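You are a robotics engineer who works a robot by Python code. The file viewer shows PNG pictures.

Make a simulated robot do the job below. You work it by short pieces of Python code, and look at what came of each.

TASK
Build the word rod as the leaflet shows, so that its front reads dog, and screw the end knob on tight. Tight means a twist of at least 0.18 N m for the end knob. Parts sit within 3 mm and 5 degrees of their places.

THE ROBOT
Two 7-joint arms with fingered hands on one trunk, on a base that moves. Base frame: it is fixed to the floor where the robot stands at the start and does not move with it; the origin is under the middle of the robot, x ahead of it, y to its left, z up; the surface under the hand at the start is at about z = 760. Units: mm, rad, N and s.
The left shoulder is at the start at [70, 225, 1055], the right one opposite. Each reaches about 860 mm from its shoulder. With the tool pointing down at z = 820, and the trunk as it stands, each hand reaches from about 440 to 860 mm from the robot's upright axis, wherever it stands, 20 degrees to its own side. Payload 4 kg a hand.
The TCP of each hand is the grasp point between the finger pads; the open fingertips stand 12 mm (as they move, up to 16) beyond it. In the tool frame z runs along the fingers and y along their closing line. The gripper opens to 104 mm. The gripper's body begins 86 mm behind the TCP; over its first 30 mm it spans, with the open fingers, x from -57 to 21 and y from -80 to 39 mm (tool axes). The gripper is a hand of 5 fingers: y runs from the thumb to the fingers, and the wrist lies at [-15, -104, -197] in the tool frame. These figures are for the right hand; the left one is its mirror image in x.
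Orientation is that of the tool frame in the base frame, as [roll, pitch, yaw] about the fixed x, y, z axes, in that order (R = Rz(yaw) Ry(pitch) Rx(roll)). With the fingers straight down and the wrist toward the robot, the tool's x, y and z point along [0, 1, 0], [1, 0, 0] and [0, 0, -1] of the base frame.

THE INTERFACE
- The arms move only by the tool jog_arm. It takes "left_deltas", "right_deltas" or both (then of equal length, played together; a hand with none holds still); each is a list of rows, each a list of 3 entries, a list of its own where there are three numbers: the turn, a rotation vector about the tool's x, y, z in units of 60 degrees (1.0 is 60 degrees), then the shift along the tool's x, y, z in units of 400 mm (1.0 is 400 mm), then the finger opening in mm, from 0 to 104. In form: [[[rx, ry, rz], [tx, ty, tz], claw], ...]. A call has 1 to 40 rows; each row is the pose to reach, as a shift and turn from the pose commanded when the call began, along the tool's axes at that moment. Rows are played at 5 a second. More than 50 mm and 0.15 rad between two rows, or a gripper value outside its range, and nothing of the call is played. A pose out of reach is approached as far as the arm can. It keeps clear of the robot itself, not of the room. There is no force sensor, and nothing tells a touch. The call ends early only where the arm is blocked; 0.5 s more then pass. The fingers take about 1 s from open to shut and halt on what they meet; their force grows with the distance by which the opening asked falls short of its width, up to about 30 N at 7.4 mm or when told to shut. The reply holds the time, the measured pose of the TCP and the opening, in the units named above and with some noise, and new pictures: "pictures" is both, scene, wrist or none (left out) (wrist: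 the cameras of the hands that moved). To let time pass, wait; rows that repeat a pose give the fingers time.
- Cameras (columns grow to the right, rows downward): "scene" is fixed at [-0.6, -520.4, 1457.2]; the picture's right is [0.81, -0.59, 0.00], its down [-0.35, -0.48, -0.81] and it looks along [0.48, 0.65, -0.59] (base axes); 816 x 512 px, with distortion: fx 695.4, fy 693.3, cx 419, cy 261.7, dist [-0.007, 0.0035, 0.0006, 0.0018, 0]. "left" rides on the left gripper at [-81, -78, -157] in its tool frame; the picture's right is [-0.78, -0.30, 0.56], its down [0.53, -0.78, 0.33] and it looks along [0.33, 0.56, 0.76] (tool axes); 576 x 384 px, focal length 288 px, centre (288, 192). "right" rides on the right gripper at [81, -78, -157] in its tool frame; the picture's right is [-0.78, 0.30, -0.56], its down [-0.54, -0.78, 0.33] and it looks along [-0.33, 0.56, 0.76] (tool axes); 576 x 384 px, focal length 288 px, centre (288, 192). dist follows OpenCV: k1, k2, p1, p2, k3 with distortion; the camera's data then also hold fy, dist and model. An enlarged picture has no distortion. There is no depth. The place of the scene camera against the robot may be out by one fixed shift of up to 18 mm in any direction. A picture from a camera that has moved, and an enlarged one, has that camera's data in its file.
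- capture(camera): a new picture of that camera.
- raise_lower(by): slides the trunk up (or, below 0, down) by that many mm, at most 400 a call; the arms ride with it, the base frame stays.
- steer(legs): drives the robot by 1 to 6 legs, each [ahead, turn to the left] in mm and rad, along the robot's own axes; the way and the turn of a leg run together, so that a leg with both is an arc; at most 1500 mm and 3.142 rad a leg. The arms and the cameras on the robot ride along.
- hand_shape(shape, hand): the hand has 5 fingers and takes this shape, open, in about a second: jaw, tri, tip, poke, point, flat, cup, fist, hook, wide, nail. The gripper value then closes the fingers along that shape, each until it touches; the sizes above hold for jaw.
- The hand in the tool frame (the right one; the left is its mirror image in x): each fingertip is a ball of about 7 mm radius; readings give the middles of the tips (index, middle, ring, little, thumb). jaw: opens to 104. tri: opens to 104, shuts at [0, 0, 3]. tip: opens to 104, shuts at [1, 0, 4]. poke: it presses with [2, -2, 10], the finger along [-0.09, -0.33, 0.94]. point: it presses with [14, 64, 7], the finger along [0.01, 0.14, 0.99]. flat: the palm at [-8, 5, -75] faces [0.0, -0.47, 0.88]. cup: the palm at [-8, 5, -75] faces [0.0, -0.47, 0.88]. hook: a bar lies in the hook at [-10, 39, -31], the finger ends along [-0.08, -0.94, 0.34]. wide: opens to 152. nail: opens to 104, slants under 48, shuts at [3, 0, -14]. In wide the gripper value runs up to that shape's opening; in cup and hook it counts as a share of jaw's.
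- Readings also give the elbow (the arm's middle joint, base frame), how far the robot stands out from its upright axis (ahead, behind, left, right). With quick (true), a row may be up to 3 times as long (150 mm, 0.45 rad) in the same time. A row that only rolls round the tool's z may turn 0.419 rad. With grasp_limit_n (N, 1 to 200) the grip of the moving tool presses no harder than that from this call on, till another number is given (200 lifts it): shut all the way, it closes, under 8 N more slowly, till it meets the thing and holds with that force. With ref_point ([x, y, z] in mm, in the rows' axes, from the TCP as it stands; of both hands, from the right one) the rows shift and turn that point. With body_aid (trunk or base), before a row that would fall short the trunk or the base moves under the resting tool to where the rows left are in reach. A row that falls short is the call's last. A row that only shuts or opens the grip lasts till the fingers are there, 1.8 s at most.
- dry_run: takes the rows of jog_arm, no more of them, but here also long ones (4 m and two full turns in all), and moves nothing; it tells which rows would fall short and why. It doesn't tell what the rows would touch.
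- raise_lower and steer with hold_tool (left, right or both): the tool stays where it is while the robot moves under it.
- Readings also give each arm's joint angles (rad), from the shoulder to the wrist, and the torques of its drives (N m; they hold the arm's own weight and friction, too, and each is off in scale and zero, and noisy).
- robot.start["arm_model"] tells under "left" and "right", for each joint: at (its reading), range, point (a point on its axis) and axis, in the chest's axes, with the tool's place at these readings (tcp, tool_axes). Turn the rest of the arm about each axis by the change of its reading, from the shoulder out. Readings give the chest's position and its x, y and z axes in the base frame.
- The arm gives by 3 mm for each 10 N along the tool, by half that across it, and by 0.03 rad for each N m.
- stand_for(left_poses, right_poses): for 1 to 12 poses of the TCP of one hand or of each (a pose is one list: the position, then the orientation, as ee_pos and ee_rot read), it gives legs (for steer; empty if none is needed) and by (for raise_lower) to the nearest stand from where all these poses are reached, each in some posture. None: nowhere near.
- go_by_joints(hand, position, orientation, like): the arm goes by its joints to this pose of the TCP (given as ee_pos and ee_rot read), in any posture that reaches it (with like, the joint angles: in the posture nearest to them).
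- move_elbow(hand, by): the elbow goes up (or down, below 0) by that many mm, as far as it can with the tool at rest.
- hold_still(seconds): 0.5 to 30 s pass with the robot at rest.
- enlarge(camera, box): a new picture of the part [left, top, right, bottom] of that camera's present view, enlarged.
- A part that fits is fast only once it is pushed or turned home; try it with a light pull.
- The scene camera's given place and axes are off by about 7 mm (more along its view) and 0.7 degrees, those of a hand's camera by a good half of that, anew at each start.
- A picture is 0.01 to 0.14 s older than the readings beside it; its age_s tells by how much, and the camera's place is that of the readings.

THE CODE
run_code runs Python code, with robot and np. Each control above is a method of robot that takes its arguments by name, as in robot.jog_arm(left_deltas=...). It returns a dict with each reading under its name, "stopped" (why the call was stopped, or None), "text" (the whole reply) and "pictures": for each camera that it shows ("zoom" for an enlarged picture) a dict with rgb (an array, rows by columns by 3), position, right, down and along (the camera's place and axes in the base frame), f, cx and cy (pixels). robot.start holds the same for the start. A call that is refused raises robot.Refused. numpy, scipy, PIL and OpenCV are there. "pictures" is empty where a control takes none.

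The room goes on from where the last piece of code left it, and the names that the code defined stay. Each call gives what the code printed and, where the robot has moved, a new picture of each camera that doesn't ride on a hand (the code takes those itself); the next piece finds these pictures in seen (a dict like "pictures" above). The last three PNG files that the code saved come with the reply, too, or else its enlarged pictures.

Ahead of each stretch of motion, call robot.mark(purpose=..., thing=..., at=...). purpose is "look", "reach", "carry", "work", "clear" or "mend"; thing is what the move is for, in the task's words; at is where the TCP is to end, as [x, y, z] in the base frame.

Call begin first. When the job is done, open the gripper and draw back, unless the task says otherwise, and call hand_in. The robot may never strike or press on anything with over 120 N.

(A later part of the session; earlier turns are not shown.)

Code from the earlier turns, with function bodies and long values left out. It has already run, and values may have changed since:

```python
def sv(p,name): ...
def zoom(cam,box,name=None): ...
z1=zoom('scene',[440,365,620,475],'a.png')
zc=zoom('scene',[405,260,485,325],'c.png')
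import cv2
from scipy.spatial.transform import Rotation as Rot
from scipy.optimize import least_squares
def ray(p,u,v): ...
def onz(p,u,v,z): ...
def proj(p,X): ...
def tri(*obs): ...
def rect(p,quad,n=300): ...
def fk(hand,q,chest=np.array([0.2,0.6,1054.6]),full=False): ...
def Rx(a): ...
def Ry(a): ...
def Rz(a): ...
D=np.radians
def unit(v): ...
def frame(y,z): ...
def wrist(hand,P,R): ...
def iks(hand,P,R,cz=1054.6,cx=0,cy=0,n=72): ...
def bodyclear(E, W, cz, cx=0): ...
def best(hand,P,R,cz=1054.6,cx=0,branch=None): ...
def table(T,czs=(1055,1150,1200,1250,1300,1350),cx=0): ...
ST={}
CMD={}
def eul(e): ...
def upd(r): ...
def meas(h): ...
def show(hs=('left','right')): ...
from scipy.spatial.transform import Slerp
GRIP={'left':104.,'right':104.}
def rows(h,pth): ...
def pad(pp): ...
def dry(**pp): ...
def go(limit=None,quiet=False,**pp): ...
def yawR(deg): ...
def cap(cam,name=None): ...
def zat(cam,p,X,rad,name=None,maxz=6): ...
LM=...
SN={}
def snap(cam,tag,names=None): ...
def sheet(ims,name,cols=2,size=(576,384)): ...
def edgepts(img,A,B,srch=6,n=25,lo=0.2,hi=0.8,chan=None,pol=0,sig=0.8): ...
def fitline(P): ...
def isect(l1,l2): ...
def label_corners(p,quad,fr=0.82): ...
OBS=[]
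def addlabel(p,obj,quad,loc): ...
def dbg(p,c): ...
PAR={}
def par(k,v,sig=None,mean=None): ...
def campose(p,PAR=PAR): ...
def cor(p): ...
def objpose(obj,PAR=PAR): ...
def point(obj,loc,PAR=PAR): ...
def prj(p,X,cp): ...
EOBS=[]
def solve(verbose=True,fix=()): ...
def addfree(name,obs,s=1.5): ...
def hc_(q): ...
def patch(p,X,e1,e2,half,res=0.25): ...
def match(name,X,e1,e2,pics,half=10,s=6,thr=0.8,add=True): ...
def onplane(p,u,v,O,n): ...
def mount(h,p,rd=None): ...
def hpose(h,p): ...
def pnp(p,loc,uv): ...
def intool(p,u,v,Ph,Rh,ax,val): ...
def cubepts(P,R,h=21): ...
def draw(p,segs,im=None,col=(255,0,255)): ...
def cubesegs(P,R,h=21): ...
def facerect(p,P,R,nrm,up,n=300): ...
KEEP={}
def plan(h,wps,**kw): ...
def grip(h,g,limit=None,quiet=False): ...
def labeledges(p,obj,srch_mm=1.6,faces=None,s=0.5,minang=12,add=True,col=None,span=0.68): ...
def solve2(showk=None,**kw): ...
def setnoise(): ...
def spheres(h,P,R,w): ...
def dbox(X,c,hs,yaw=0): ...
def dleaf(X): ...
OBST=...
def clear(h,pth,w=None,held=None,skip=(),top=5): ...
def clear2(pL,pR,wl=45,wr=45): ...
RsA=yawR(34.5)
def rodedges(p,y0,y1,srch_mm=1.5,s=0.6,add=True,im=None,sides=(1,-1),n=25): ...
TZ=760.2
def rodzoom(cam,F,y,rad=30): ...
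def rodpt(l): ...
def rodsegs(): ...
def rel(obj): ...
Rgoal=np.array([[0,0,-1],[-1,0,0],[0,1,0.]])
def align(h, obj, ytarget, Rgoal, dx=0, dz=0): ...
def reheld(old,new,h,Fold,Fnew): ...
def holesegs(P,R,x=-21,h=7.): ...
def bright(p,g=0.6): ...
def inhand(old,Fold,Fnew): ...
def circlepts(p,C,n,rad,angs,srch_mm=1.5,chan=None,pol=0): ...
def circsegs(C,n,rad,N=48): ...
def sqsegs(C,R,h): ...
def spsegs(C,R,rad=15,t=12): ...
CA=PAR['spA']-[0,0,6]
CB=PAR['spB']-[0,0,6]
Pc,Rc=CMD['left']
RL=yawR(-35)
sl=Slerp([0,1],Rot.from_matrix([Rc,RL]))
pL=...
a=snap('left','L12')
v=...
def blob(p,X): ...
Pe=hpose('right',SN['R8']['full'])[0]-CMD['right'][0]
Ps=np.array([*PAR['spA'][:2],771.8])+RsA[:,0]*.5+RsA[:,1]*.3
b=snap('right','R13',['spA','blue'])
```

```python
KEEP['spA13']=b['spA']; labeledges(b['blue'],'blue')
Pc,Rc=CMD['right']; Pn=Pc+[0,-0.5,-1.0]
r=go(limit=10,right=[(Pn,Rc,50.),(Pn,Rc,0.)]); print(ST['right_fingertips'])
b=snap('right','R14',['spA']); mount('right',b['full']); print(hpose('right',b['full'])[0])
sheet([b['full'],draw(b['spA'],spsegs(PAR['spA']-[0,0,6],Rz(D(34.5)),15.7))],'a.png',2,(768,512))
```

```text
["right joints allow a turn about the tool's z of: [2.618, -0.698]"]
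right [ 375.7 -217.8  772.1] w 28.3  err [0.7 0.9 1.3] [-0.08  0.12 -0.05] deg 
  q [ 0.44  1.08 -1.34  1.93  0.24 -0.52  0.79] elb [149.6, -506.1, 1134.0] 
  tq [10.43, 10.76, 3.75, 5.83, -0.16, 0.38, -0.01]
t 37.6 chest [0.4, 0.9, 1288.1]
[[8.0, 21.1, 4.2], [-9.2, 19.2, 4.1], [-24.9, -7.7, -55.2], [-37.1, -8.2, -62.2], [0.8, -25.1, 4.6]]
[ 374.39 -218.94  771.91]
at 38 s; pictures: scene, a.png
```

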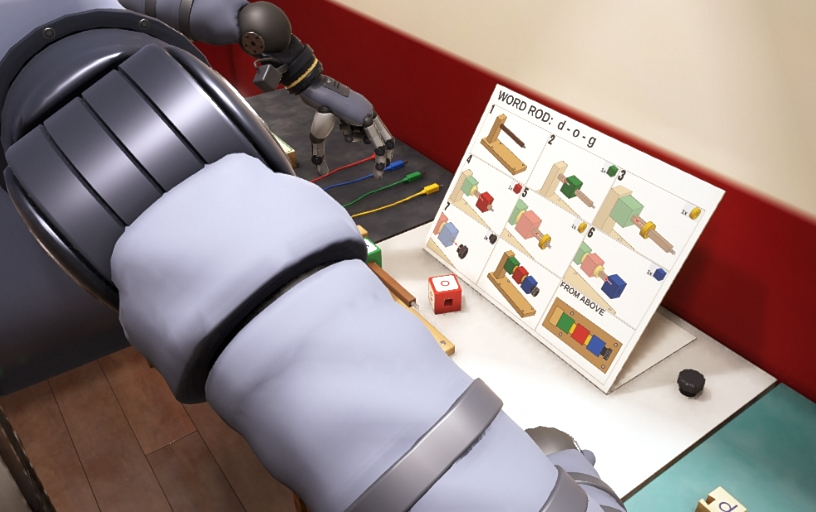

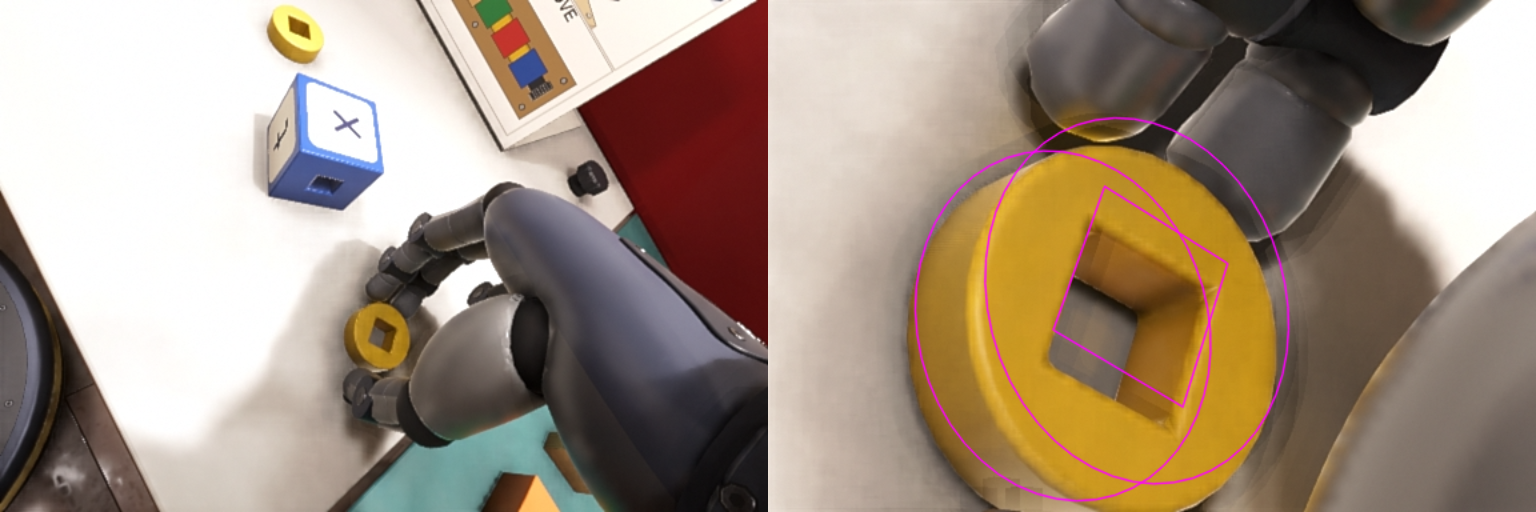

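```python
Rsp=frame([0,0,-1],[0,1,0]); Pc,Rc=CMD['right']
print(np.degrees(Rot.from_matrix(Rsp@Rc.T).as_rotvec()))
sl=Slerp([0,1],Rot.from_matrix([Rc,Rsp]))
pR=plan('right',[(Pc+[0,0,30],None,None,15),([392,-170,870],sl(.3).as_matrix(),None),([420,-5,868],Rsp,None)])
clear('right',pR[2:],w=30,held=17,skip=('spA',)); dry(right=pR);
for i in range(0,len(pR),4):
    b_=best('right',pR[i][0],pR[i][1],1289); print(i,round(b_[0],2),b_[1],b_[3].round())
```

```text
[ 49.36  93.81 -93.81]
right [('held', 'table', 12.2, 0), ('mT', 'table', 20.9, 0), ('iT', 'table', 21.2, 0), ('thT', 'table', 21.4, 0), ('mPIP', 'blue', 25.5, 17)]
25 rows: every row is in reach
right fingertips at the last pose, as now bent (base frame): [[428.0, -1.0, 849.0], [411.0, -1.0, 850.0], [395.0, -60.0, 876.0], [383.0, -67.0, 877.0], [420.0, -1.0, 894.0]]
0 0.58 [ 0.87  1.07 -1.88  1.93 -0.03 -0.49  1.24] [ 297. -290.  971.]
4 0.48 [ 1.03  1.1  -1.92  2.04  0.32 -0.55  1.17] [ 317. -282. 1019.]
8 0.5 [ 1.21  1.06 -1.92  2.01  0.93 -0.61  1.2 ] [ 366. -270. 1062.]
12 0.63 [ 1.2   0.96 -1.88  1.89  1.34 -0.61  1.33] [ 402. -256. 1054.]
16 0.75 [ 1.03  0.88 -1.71  1.77  1.62 -0.62  1.48] [ 419. -241. 1025.]
20 0.83 [ 0.95  0.8  -1.7   1.69  1.89 -0.52  1.68] [ 416. -221.  992.]
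24 0.85 [ 0.9   0.75 -1.69  1.66 -1.11  0.42 -1.33] [ 405. -202.  972.]
at 38 s; pictures: scene
```

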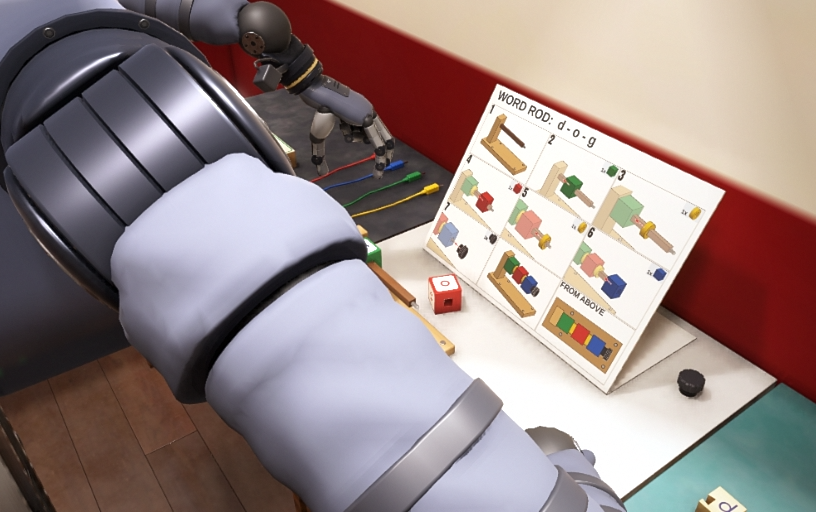

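```python
robot.mark(purpose='carry',thing='first yellow spacer',at=[420,105,848])
r=go(right=pR)
LM['spA']=([420,2,871],22)
b=snap('right','R15'); mount('right',b['full']); print(b.keys())
sheet([b['full'],b['spA'],b['blue'],cv2.copyMakeBorder(facerect(b['blue'],*objpose('blue'),[0,-1,0],[0,0,1],384),0,0,96,96,cv2.BORDER_CONSTANT)],'a.png')
```

```text
["right joints allow a turn about the tool's z of: [1.92, -3.142]"]
right [421.1  -4.1 867.6] w 22.0  err [ 1.1  0.9 -0.4] [ 0.22 -0.12 -0.23] deg 
  q [ 0.5   0.7  -1.13  1.66  1.64 -0.72  1.96] elb [204.1, -423.7, 1061.2] 
  tq [14.37, 5.7, 4.65, 8.17, 0.36, 0.5, -0.04]
t 43.0 chest [-0.2, -0.4, 1289.3]
dict_keys(['full', 'green', 'blue', 'red', 'spA', 'spB', 'tip', 'root', 's0', 's1', 's2', 's3'])
at 43 s; pictures: scene, a.png
```

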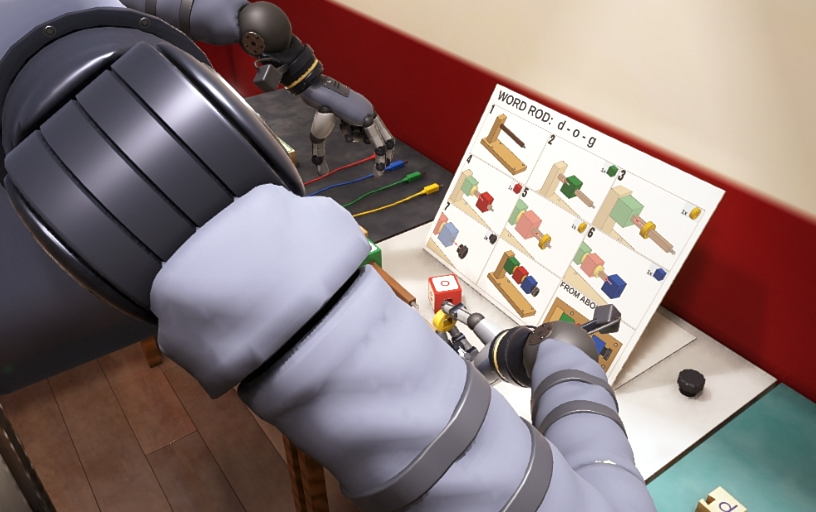

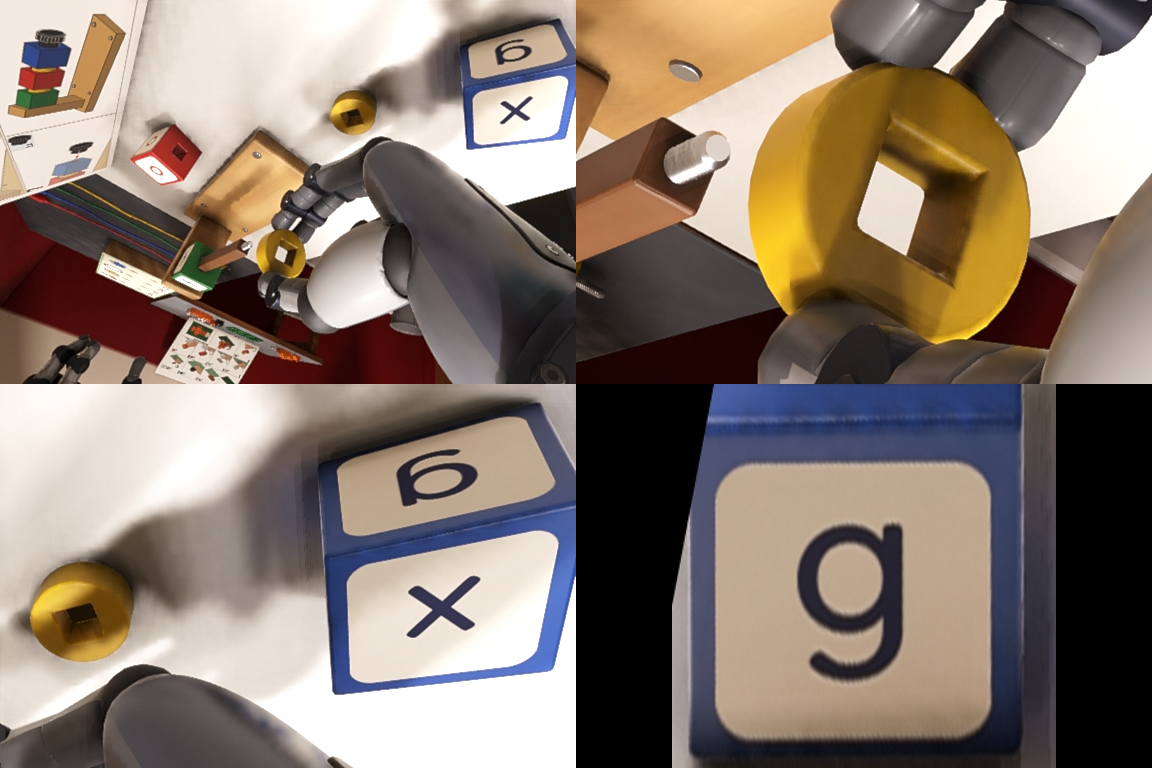

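```python
print(ST['right_fingertips'])
SF=SN['S3']['full']
s15=zat('scene',SF,[420,2,871],30,'a.png'); FL=snap('left','L15',[])['full']; l15=zat('left',FL,[420,2,871],25,'b.png'); sv(FL,'c.png')
```

```text
[[8.6, 17.0, 3.8], [-7.6, 17.4, 4.1], [-25.3, -4.5, -65.6], [-36.8, -6.1, -70.8], [1.9, -22.6, 3.1]]
at 43 s; pictures: a.png, b.png, c.png
```

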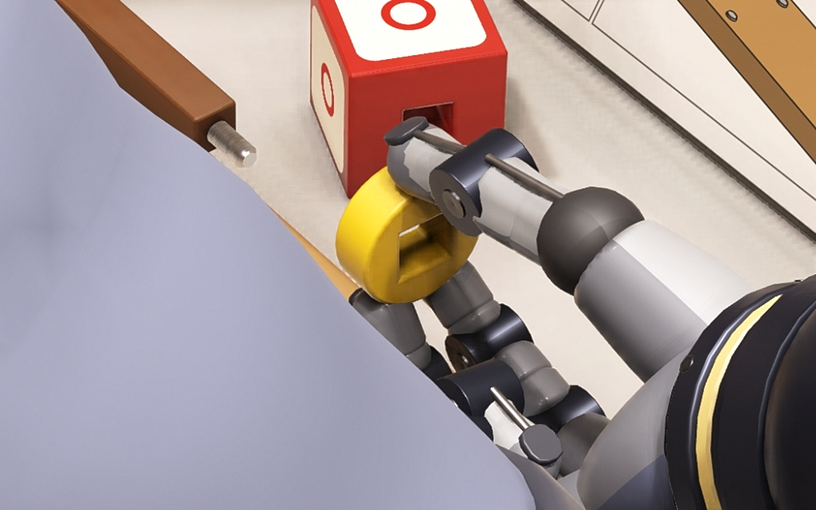

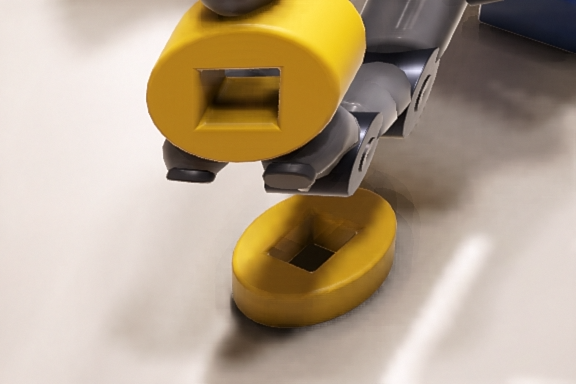

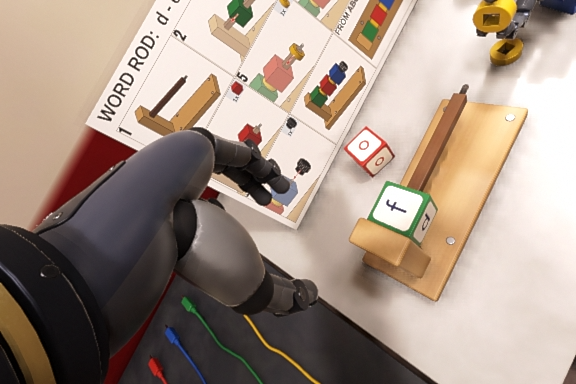

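```python
v=[labeledges(b['blue'],'blue')[0],labeledges(b['red'],'red')[0],labeledges(b['green'],'gr')[0],rodedges(b['tip'],3,50),rodedges(b['spA'],3,40)]
lt=zat('left',FL,[420,80,848],22); v.append(rodedges(lt,3,30)); labeledges(zat('left',FL,objpose('gr')[0],36),'gr'); labeledges(zat('left',FL,objpose('red')[0],36),'red')
sheet(v,'a.png',3,(480,320))
setnoise(); SD=solve2(['rod','table','c_left','c_right','c_scene'])
RS=15.75
def rays(p,uv):
    o,Rc=campose(p); uv=np.atleast_2d(uv); d=np.c_[(uv[:,0]-p['cx'])/p['f'],(uv[:,1]-p['cy'])/p['f'],np.ones(len(uv))]@Rc.T; return o,d/np.linalg.norm(d,axis=1)[:,None]
def sdf_cyl(X,rad,hh,rr=0.9):
    q=np.stack([np.hypot(X[...,0],X[...,1])-(rad-rr),np.abs(X[...,2])-(hh-rr)],-1)
    return np.linalg.norm(np.maximum(q,0),axis=-1)+np.minimum(q.max(-1),0)-rr
def raysdf(o,d,P,R,sdf):
    ol=(o-P)@R; dl=d@R; t0=-(dl@ol); lo=t0-30; hi=t0+30
    for i in range(28):
        m1=lo+(hi-lo)*.382; m2=lo+(hi-lo)*.618; f1=sdf(ol+dl*m1[:,None]); f2=sdf(ol+dl*m2[:,None]); k=f1<f2; hi=np.where(k,m2,hi); lo=np.where(k,lo,m1)
    return sdf(ol+dl*lo[:,None])
def yellow_outline(p,P,R,rad,tol=1.5,step=6):
    im=p['rgb'].astype(np.float32); y=(np.minimum(im[...,0],im[...,1]*1.3)-im[...,2])/(im[...,0]+25); y=cv2.GaussianBlur(y,(0,0),0.8)
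    hsv=cv2.cvtColor(p['rgb'],cv2.COLOR_RGB2HSV)
    m=((y>0.42)&(hsv[...,0]>=17)&(hsv[...,0]<=35)).astype(np.uint8); m=cv2.morphologyEx(m,cv2.MORPH_OPEN,np.ones((3,3),np.uint8))
    cs,_=cv2.findContours(m,cv2.RETR_EXTERNAL,cv2.CHAIN_APPROX_NONE); H,W=m.shape
    pts=np.vstack([c[::step,0] for c in cs if len(c)>40]).astype(float)+.5
    pts=pts[(pts[:,0]>3)&(pts[:,1]>3)&(pts[:,0]<W-3)&(pts[:,1]<H-3)]
    o,d=rays(p,pts); e=raysdf(o,d,P,R,lambda X:sdf_cyl(X,rad,6)); return pts[np.abs(e)<tol]
def fitdisc(P,R,corners,pics,rad=None,iters=(2.,1.,.5),excl={}):
    x=np.r_[P,np.zeros(3),RS if rad is None else rad,7.]
    sil=[]
    for tol in (None,)+tuple(iters):
        Rn=lambda x:Rot.from_rotvec(x[3:6]).as_matrix()@R
        if tol: sil=[(p,yellow_outline(p,x[:3],Rn(x),x[6],tol)) for p in pics]; rs_=[rays(p,q) for p,q in sil]
        def res(x):
            out=[[(x[6]-(RS if rad is None else rad))/(.3 if rad is None else .02),(x[7]-7)/.2]]
            for p,l,uv in corners:
                X=x[:3]+Rn(x)@(np.array(l)*[x[7],x[7],6]); out.append((prj(p,X,campose(p))-uv)*np.linalg.norm(X-p['position'])/p['f']/0.3)
            if tol:
                for o,d in rs_: out.append(raysdf(o,d,x[:3],Rn(x),lambda X:sdf_cyl(X,x[6],6))/.25)
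            return np.concatenate(out)
        s=least_squares(res,x,loss='cauchy',f_scale=1,x_scale=[1,1,1,.03,.03,.03,1,1],diff_step=None,jac='3-point'); x=s.x
    print('rad',x[6],'hole',x[7],'rms',np.sqrt(np.mean(s.fun**2)),[len(q) for p,q in sil])
    ims=[]
    for p,q in sil:
        im=draw(p,spsegs(x[:3],Rn(x),x[6])+sqsegs(x[:3]-Rn(x)[:,2]*6,Rn(x),7))
        for u in q: cv2.circle(im,tuple(np.int32(u)),1,(0,160,255),-1)
        ims.append(im)
    return x[:3],Rn(x),ims
# disc frame: z = toward the hand (-y), x = +x, y = up
Rd0=np.array([[1,0,0],[0,0,-1],[0,1,0.]])
cs=[(b['spA'],(1,-1,1),(312,111)),(b['spA'],(-1,-1,1),(414,172)),(b['spA'],(-1,1,1),(376,288)),(l15,(1,1,-1),(196,67)),(l15,(-1,1,-1),(282,66)),(l15,(-1,-1,-1),(282,129)),(l15,(1,-1,-1),(192,129)),(s15,(-1,1,1),(398,232)),(s15,(-1,-1,1),(398,287))]
Pd,Rd,ims=fitdisc(np.array([421,3,870.]),Rd0,cs,[b['spA'],l15,s15]); sheet(ims,'b.png')
print(Pd,np.degrees(Rot.from_matrix(Rd@Rd0.T).as_rotvec())); Ph,Rh=hpose('right',b['full']); print('in tool',Rh.T@(Pd-Ph))
for t in ST['right_fingertips']: print(Rd.T@(Ph+Rh@np.array(t)-Pd))
```

```text
cost 181.4 n 656
c_scene [ 5.08  4.84  0.58 -0.15 -0.43 -0.1 ] +- [0.73 0.61 0.84 0.03 0.04 0.03]
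c_left [ 4.04  6.5  -5.14  0.05  0.06 -0.17] +- [0.25 0.25 0.44 0.04 0.04 0.04]
c_right [-2.08 -0.47  7.63  0.55  0.05  0.02] +- [0.32 0.33 0.42 0.05 0.04 0.05]
table [759.34] +- [0.3]
rod [419.92  75.53 847.44  -0.18   0.49   0.08] +- [0.29 0.26 0.29 0.08 0.34 0.08]
  big right 43.0 blue [-15.31 -15.94]
  big right 43.0 rod [ 7.18 -8.61]
  big right 43.0 rod [-7.16 10.15]
rad 15.612519312489697 hole 7.240089463384377 rms 0.7480869565530794 [116, 70, 43]
[419.41   2.32 868.7 ] [ 1.17 -1.78 -1.01]
in tool [ 0.68 -2.2   7.47]
[  7.42 -19.36   3.87]
[ -8.79 -19.29   3.85]
[-24.65   4.29  73.44]
[-36.01   6.31  78.8 ]
[ 1.88 20.42  4.  ]
at 43 s; pictures: a.png, b.png
```

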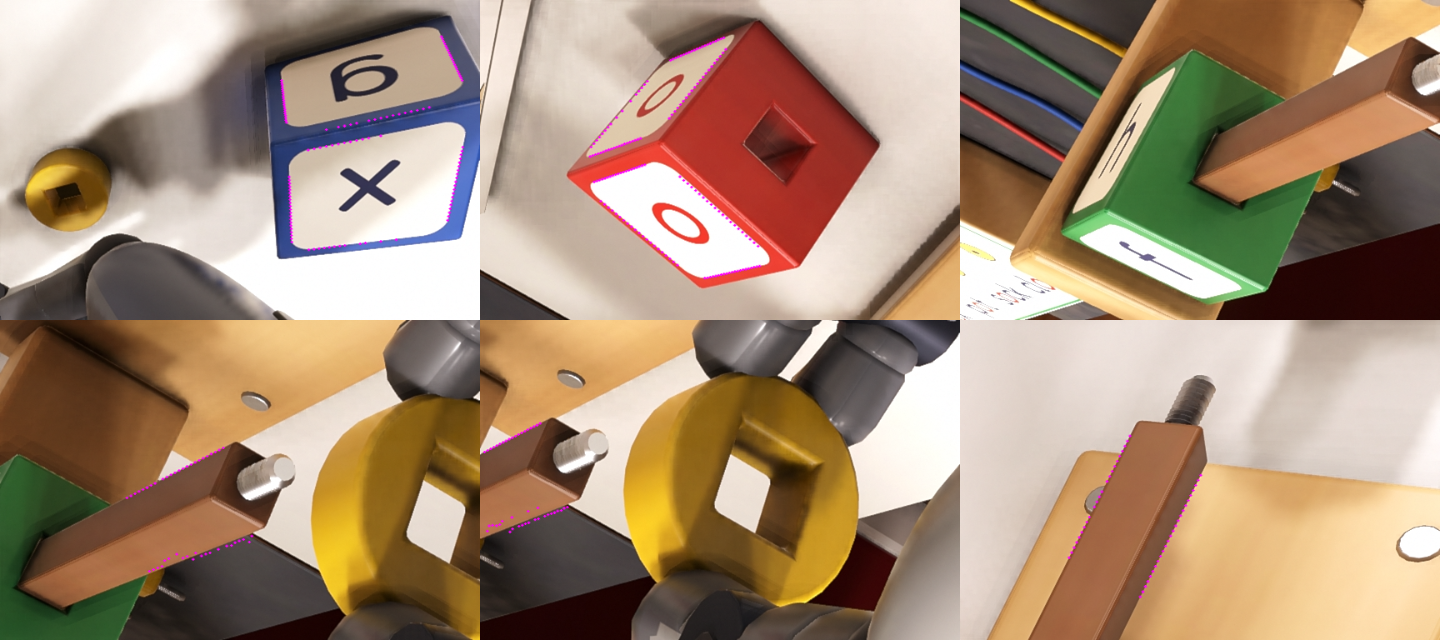

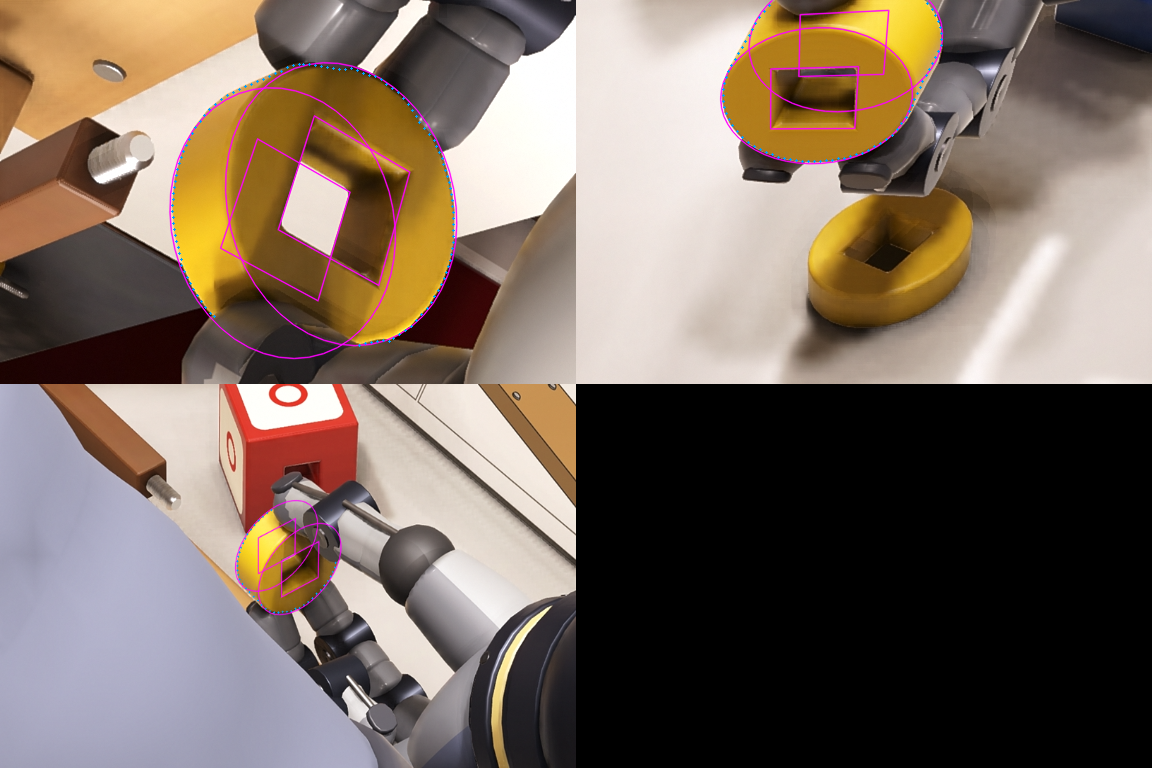

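```python
def eres(o):
    p,fn,pts,s,tag=o; a_,b_=prj(p,np.array(fn(PAR)),campose(p)); d=unit(b_-a_); return ((pts-a_)@np.array([-d[1],d[0]]))/s
def prune(th=3.5):
    n=len(EOBS); EOBS[:]=[o for o in EOBS if np.abs(eres(o)).max()<th]; print('pruned',n-len(EOBS))
_fitline=fitline
def fitline(P):
    l,Q=_fitline(P)
    if np.std(Q@l[:2]+l[2])>0.9 and len(Q)>2: return l,Q[:2]*0+Q[:2]
    return l,Q
prune(); SD=solve2(['rod','table','c_left','c_right','c_scene','gr']); prune(2.5); SD=solve2(['rod'])
Pd,Rd,ims=fitdisc(Pd,Rd,cs,[b['spA'],l15,s15]); print(Pd,np.degrees(Rot.from_matrix(Rd@Rd0.T).as_rotvec()))
par('d15',np.r_[Pd,Rot.from_matrix(Rd).as_rotvec()])
P1,R1=align('right','d15',-32,Rd0); P2,R2=align('right','d15',-9.5,Rd0); print(CMD['right'][0],P1,P2)
pR=plan('right',[(P1,R1,None,18),(P2,R2,None,8)],smooth=2); clear('right',pR,w=30,skip=('spA',))
```

```text
pruned 3
cost 65.5 n 650
c_scene [ 5.19  5.    0.57 -0.14 -0.43 -0.1 ] +- [0.73 0.61 0.84 0.03 0.04 0.03]
c_left [ 4.13  6.47 -5.09  0.05  0.05 -0.16] +- [0.25 0.25 0.44 0.04 0.04 0.04]
c_right [-1.99 -0.32  7.72  0.57  0.03  0.03] +- [0.31 0.32 0.42 0.05 0.04 0.05]
table [759.23] +- [0.3]
rod [420.07  75.57 847.31   0.     0.46   0.25] +- [0.29 0.26 0.29 0.08 0.33 0.07]
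gr [419.37 202.78 846.94  69.44 -69.18 -69.1 ] +- [0.37 0.27 0.49 0.16 0.32 0.24]
pruned 0
cost 65.5 n 650
rod [420.07  75.57 847.31   0.     0.46   0.25] +- [0.29 0.26 0.29 0.08 0.33 0.07]
rad 15.615523957425554 hole 7.23857838745906 rms 0.732909941873117 [116, 70, 43]
[419.46   2.28 868.64] [ 1.33 -1.66 -1.06]
[420.  -5. 868.] [420.9   36.29 846.83] [420.8   58.79 846.83]
right [('thT', 'rod', 6.7, 7), ('mT', 'rod', 9.2, 7), ('iT', 'rod', 9.7, 7), ('mPIP', 'base', 21.3, 7), ('thIP', 'rod', 23.1, 7)]
at 43 s; pictures: none, as the robot has not moved
```

```python
F15=b['full']
r=go(right=pR)
F16=snap('right','R16',[])['full']; mount('right',F16); FL=snap('left','L16',[])['full']
P,R=inhand('d15',F15,F16)
r16=zat('right',F16,P,24); l16=zat('left',FL,P,22); s16=zat('scene',SF,P,30)
labeledges(zat('right',F16,objpose('gr')[0],36),'gr'); labeledges(zat('right',F16,objpose('red')[0],36),'red'); rz=rodzoom('right',F16,40,30); im=rodedges(rz,25,60,sides=(1,))
labeledges(zat('left',FL,objpose('gr')[0],36),'gr'); labeledges(zat('left',FL,objpose('red')[0],36),'red'); rodedges(l16,5,25)
setnoise(); SD=solve2(['rod']); prune()
P,R=inhand('d15',F15,F16); print('pred',objpose('rod')[1].T@(P-objpose('rod')[0]),np.degrees(Rot.from_matrix(R@Rd0.T).as_rotvec()))
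sheet([draw(p,spsegs(P,R,15.7)+sqsegs(P-R[:,2]*6,R,7.2)) for p in(r16,l16,s16)]+[im],'a.png',2,(768,512))
```

```text
["right joints allow a turn about the tool's z of: [1.571, -2.793]"]
right [419.3  58.3 846.7] w 22.0  err [-1.5  -0.49 -0.13] [-0.07  0.16 -0.14] deg 
  q [ 0.55  0.52 -1.2   1.55  1.51 -0.73  2.08] elb [229.2, -374.0, 1043.9] 
  tq [16.74, 1.62, 4.49, 8.0, 0.32, 0.47, 0.04]
t 44.9 chest [-0.2, -0.3, 1289.3]
cost 92.8 n 712
rod [420.29  75.58 847.15   0.01   0.62   0.23] +- [0.25 0.25 0.27 0.07 0.32 0.07]
pruned 0
pred [180.01 145.08 -51.92] [-100.55  101.12  -92.59]
at 45 s; pictures: scene, a.png
```

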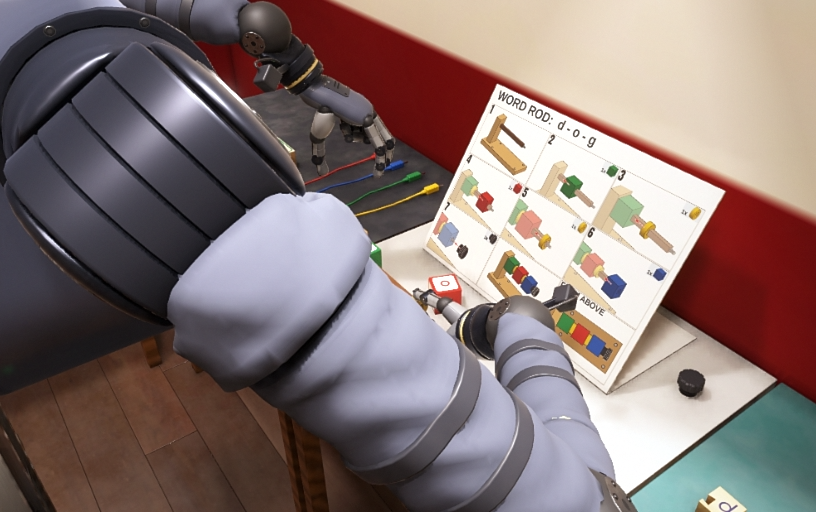

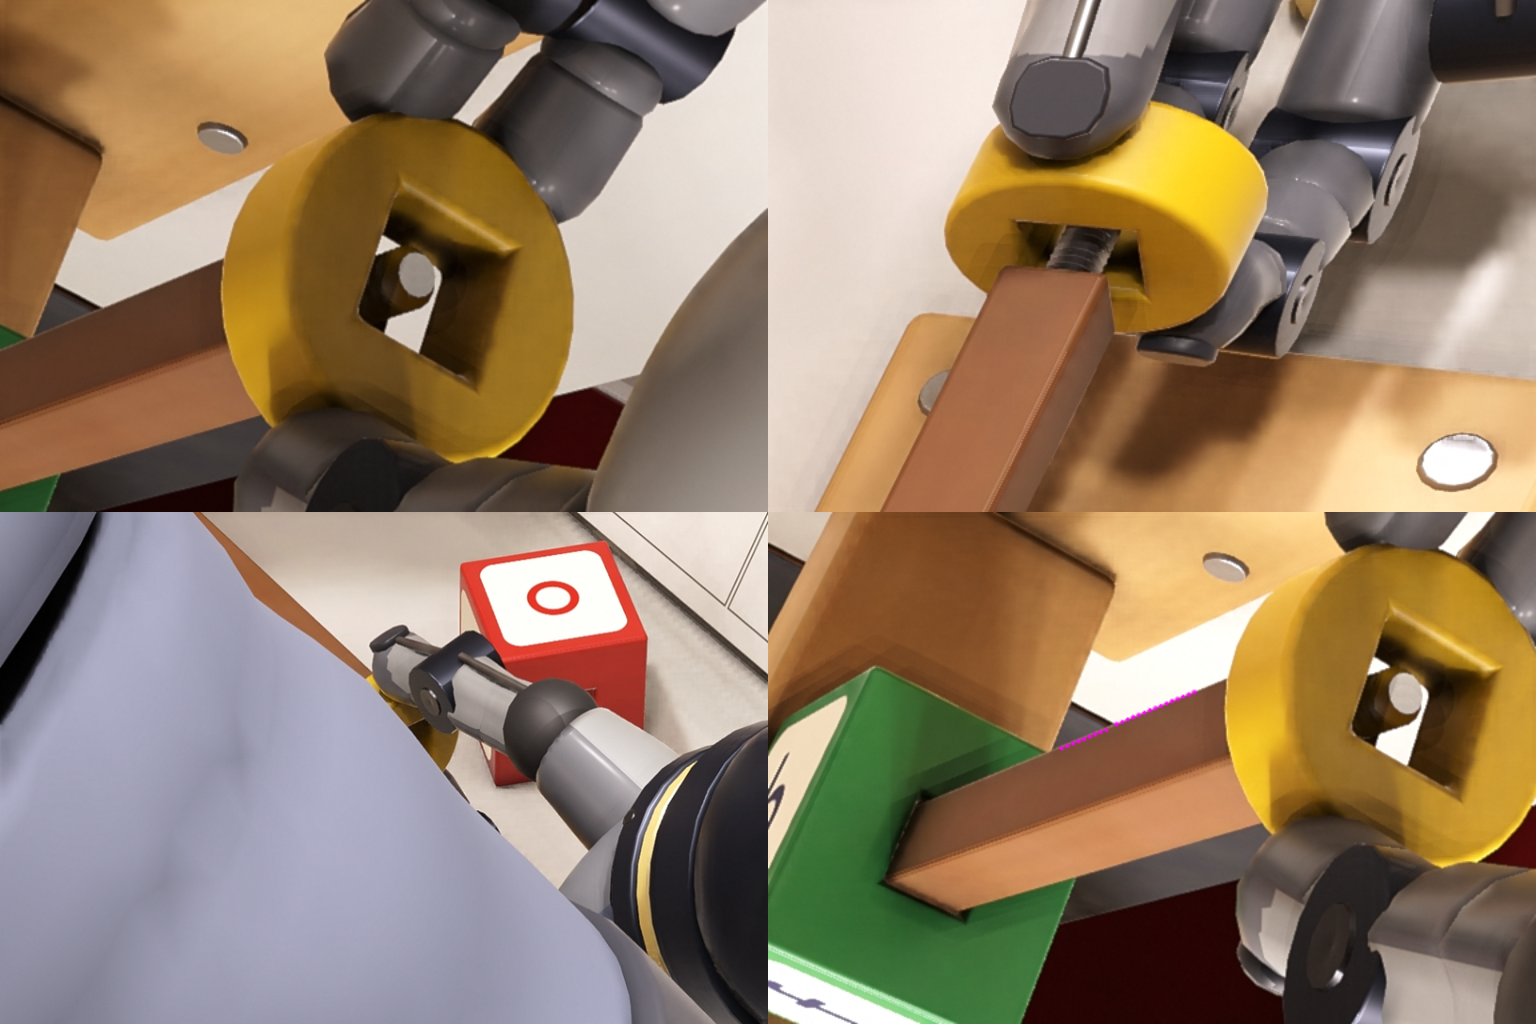

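```python
PAR.pop('d15'); HELD={'d15':(Pd,Rd)}
_objpose=objpose
def objpose(obj,PAR=PAR): return HELD[obj] if obj in HELD else _objpose(obj,PAR)
for o in EOBS:
    if o[0]['t']>40 and (np.abs(eres(o)).max()>1.2 or np.linalg.norm(o[2][0]-o[2][1])<20): print(o[0]['cam'],o[0]['t'],o[4],eres(o),np.linalg.norm(o[2][0]-o[2][1]).round())
for k in PAR:
    if k.startswith('n_'): print(k,PAR[k][:3],PAR[k][3:]*1000)
```

```text
right 44.9 gr [-2.78 -1.84] 130.0
right 44.9 red [ 1.29 -0.09] 123.0
right 44.9 red [0.09 1.4 ] 130.0
right 44.9 rod [-0.28  1.32] 108.0
left 44.9 rod [-1.12 -1.27] 5.0
n_right_0 [ 0.49 -0.16 -0.75] [ 0.4   0.12 -0.82]
n_left_0 [ 0.15 -0.12  0.03] [0.7  0.74 0.22]
n_left_9.3 [ 0.15  0.29 -1.5 ] [0.28 0.89 1.34]
n_right_9.3 [ 0.27 -0.16  0.65] [-0.22  1.26 -1.36]
n_left_13.1 [ 0.59  0.05 -0.06] [1.12 1.19 0.67]
n_left_11.3 [-0.59 -0.2   0.71] [-0.83 -0.69  0.33]
n_left_14.9 [-0.21 -0.18 -0.19] [ 0.15 -0.26 -0.06]
n_left_22.5 [-0.06 -0.28 -0.1 ] [ 0.26 -0.21  0.41]
n_right_22.5 [-0.62  0.24 -0.1 ] [ 0.04  0.01 -0.36]
n_left_24.0 [-0.29  0.25 -0.31] [-0.19 -0.31  0.52]
n_left_34.9 [ 0.18  0.1  -0.08] [-0.38 -0.46 -1.71]
n_right_36.5 [ 0.18 -0.03  0.07] [-0.06  0.3   0.06]
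n_right_43.0 [-0.56 -0.2  -0.01] [ 1.52 -1.23  0.35]
n_left_43.0 [0.07 0.09 0.43] [-0.5  -0.37 -0.88]
n_right_44.9 [0.06 0.33 0.11] [-1.42 -0.44  5.61]
n_left_44.9 [0.06 0.07 0.55] [-0.51 -0.29 -1.31]
at 45 s; pictures: none, as the robot has not moved
```

```python
EOBS[:]=[o for o in EOBS if np.linalg.norm(o[2][0]-o[2][1])>12 and not(o[0]['t']==44.9 and o[0]['cam']=='right')]
NS=np.array([.6,.6,.6,.002,.002,.002])
F16b=snap('right','R16',[])['full']; np.set_printoptions(precision=4); print(F16['position'],F16b['position'],r16['position'],F16['right'],F16b['right'],r16['right']); np.set_printoptions(precision=2)
print(np.abs(F16['rgb'].astype(int)-F16b['rgb']).mean())
PAR['n_right_44.9'][:]=0
zg_=zat('right',F16b,objpose('gr')[0],36); zr_=zat('right',F16b,objpose('red')[0],36)
v=[labeledges(zg_,'gr',srch_mm=2)[0],labeledges(zr_,'red',srch_mm=2)[0],rodedges(rz,25,60,sides=(1,))]
for k in('s1','s2'):
    z=zat('right',F16b,PAR[k],10); c,ar=blob(z,PAR[k]); print(k,c,ar,prj(z,PAR[k],campose(z))); v.append(z); KEEP[k+'R16']=z
sheet(v,'a.png',3,(576,384))
```

```text
[506.9 -95.2 925.7] [506.9 -95.2 925.7] [506.9 -95.2 925.7] [-0.7736 -0.5788 -0.2579] [-0.7736 -0.5788 -0.2579] [-0.7736 -0.5788 -0.2579]
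3.9511809172453702
s1 None 0 [283.33 213.91]
s2 None 0 [300.91 197.83]
at 45 s; pictures: a.png
```

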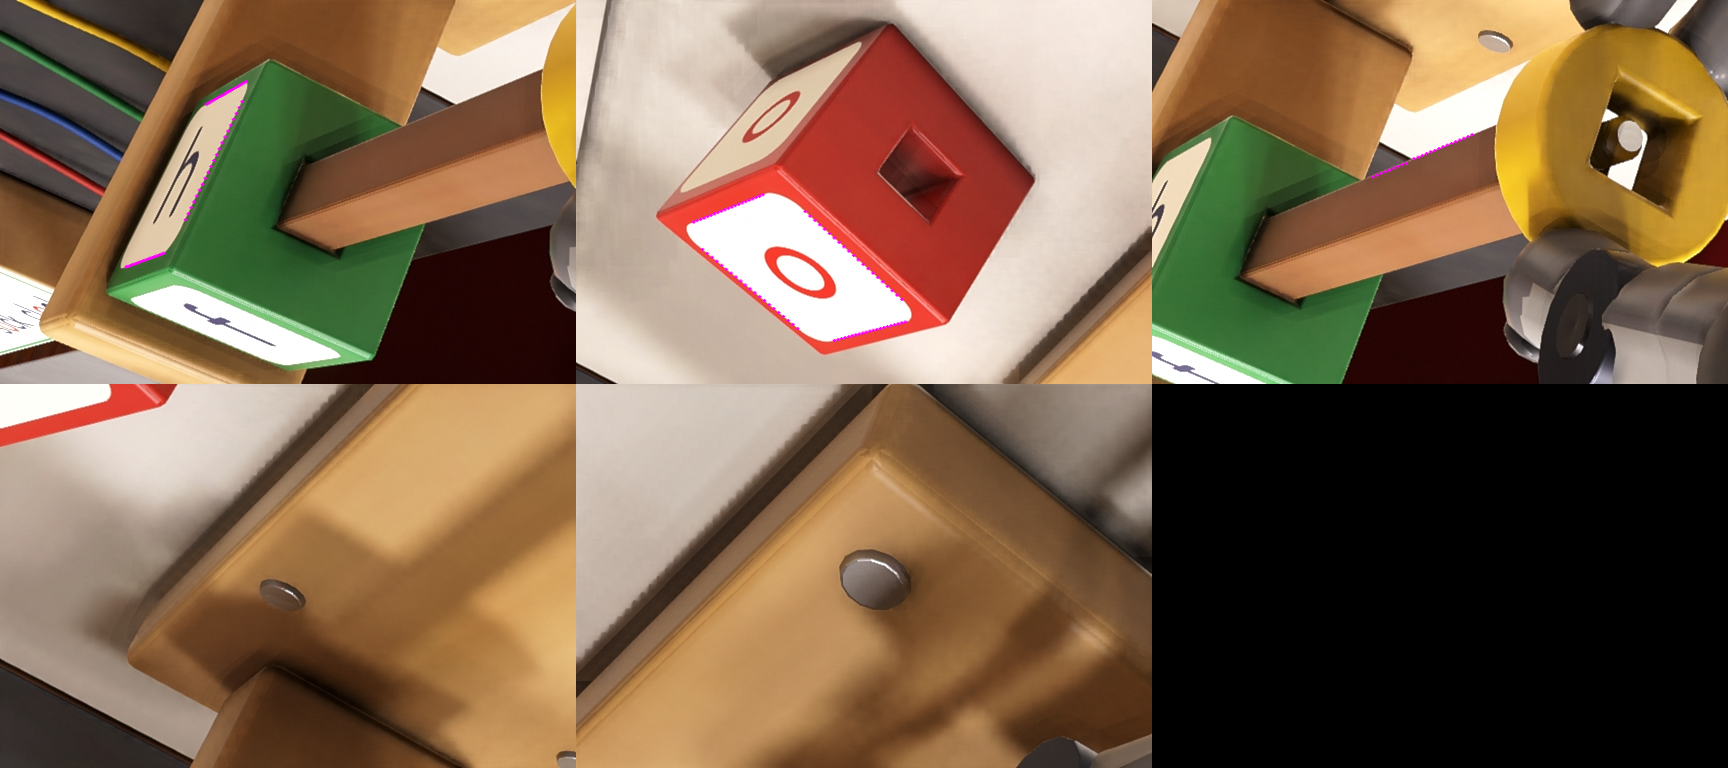

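```python
OBS.append((KEEP['s1R16'],'s1',('free',),np.array([282.,213.]),1.5)); OBS.append((KEEP['s2R16'],'s2',('free',),np.array([298.,198.]),1.5))
par('Ls',14,2)
stud=('fn',lambda Q:objpose('rod',Q)[0]-objpose('rod',Q)[1][:,1]*Q['Ls'][0])
for p,uv in[(r16,(312,205.5)),(b['spA'],(139,148)),(s15,(249,158)),(zc,(197,375))]: OBS.append((p,'rod',stud,np.array(uv,float),1.))
for o in EOBS:
    pass
EOBS[:]=[(o[0],o[1],o[2],1.0,o[4]) if (o[4]=='gr' and o[0]['cam']=='right') else o for o in EOBS]
setnoise(); SD=solve2(['rod','Ls','gr','c_right']); print(PAR['n_right_44.9']*[1,1,1,1000,1000,1000])
P,R=inhand('d15',F15,F16); print('pred',objpose('rod')[1].T@(P-objpose('rod')[0]),np.degrees(Rot.from_matrix(R@Rd0.T).as_rotvec()))
cs16=[(r16,(1,-1,1),(301,129)),(r16,(-1,-1,1),(392,186)),(r16,(-1,1,1),(356,294)),(l16,(1,1,-1),(185,165)),(l16,(-1,1,-1),(279,172)),(l16,(-1,-1,-1),(288,230))]
Pd,Rd,ims=fitdisc(P,R,cs16,[r16,l16]); HELD['d16']=(Pd,Rd); print(rel('d16')[0],np.degrees(Rot.from_matrix(Rd@Rd0.T).as_rotvec()))
sheet([draw(r16,rodsegs(),ims[0],(0,255,255)),draw(l16,rodsegs(),ims[1],(0,255,255))],'a.png',2,(768,512))
```

```text
cost 56.3 n 723
c_right [-1.91 -0.23  7.48  0.55  0.05  0.07] +- [0.37 0.4  0.51 0.07 0.06 0.06]
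rod [420.34  75.53 847.15   0.08   0.41   0.33] +- [0.35 0.31 0.38 0.07 0.33 0.07]
gr [419.53 202.71 846.64  69.46 -69.12 -69.08] +- [0.4  0.33 0.42 0.13 0.21 0.17]
Ls [12.67] +- [0.24]
[ 0.32  0.43 -0.29  0.73  0.2   1.34]
pred [-0.84 -9.77  1.21] [-0.28  0.38  0.19]
rad 15.586055400170011 hole 7.286640087085635 rms 0.799433130746085 [102, 66]
[ -0.5  -10.2    1.31] [-0.66  1.28  0.18]
at 45 s; pictures: a.png
```

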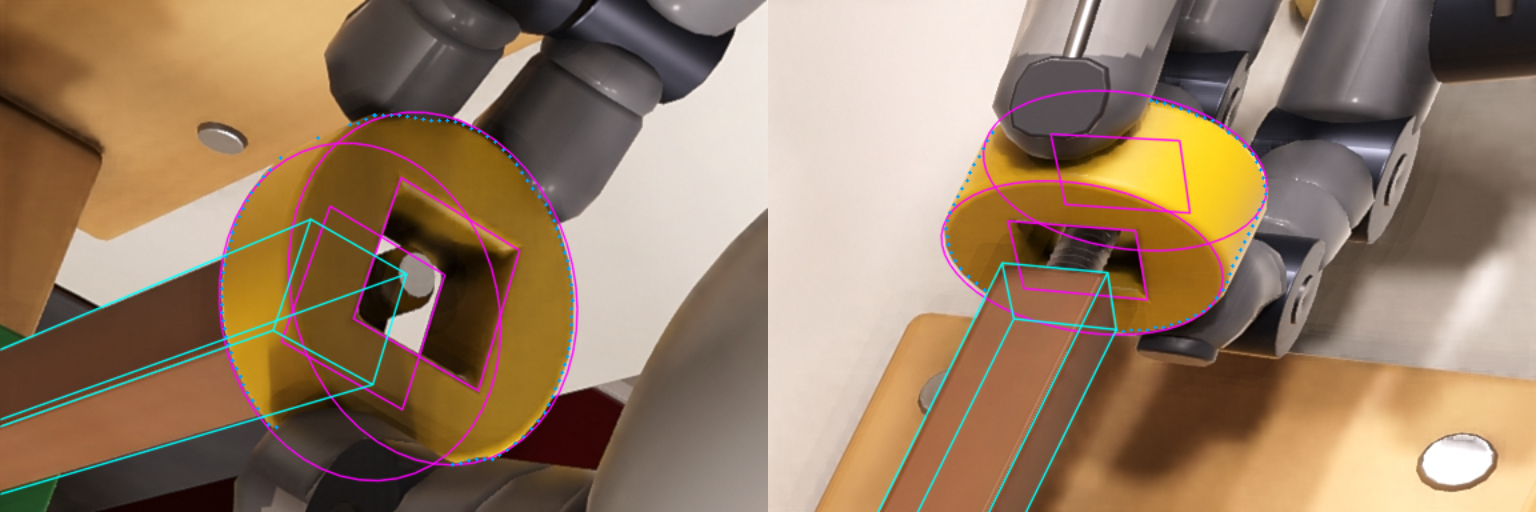

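```python
Pm=(Pd+P)/2; Rm=Rot.from_matrix([Rd,R]).mean().as_matrix(); HELD['d16']=(Pm,Rm)
P1,R1=align('right','d16',-8.5,Rd0); P2,R2=align('right','d16',3,Rd0)
r=go(right=plan('right',[(P1,R1,None,1.5),(P2,R2,None,3)],smooth=1))
F17=snap('right','R17',[])['full']; mount('right',F17); P,R=inhand('d16',F16,F17); print('pred',objpose('rod')[1].T@(P-objpose('rod')[0]))
r17=zat('right',F17,P,24); l17=zat('left',FL,P,22); l17['t']=44.9
sheet([draw(p,spsegs(P,R,15.7)) for p in(r17,l17)],'a.png',2,(768,512))
```

```text
["right joints allow a turn about the tool's z of: [1.571, -2.618]"]
right [421.   73.5 846.1] w 22.6  err [-0.42  1.71  0.56] [-0.18  0.14 -0.12] deg 
  q [ 0.56  0.49 -1.22  1.53  1.5  -0.7   2.09] elb [234.9, -362.2, 1040.5] 
  tq [16.27, 2.3, 4.5, 7.2, 0.42, 0.64, -0.02]
t 46.7 chest [-0.1, -0.2, 1289.8]
pred [0.34 5.13 1.24]
at 47 s; pictures: scene, a.png
```

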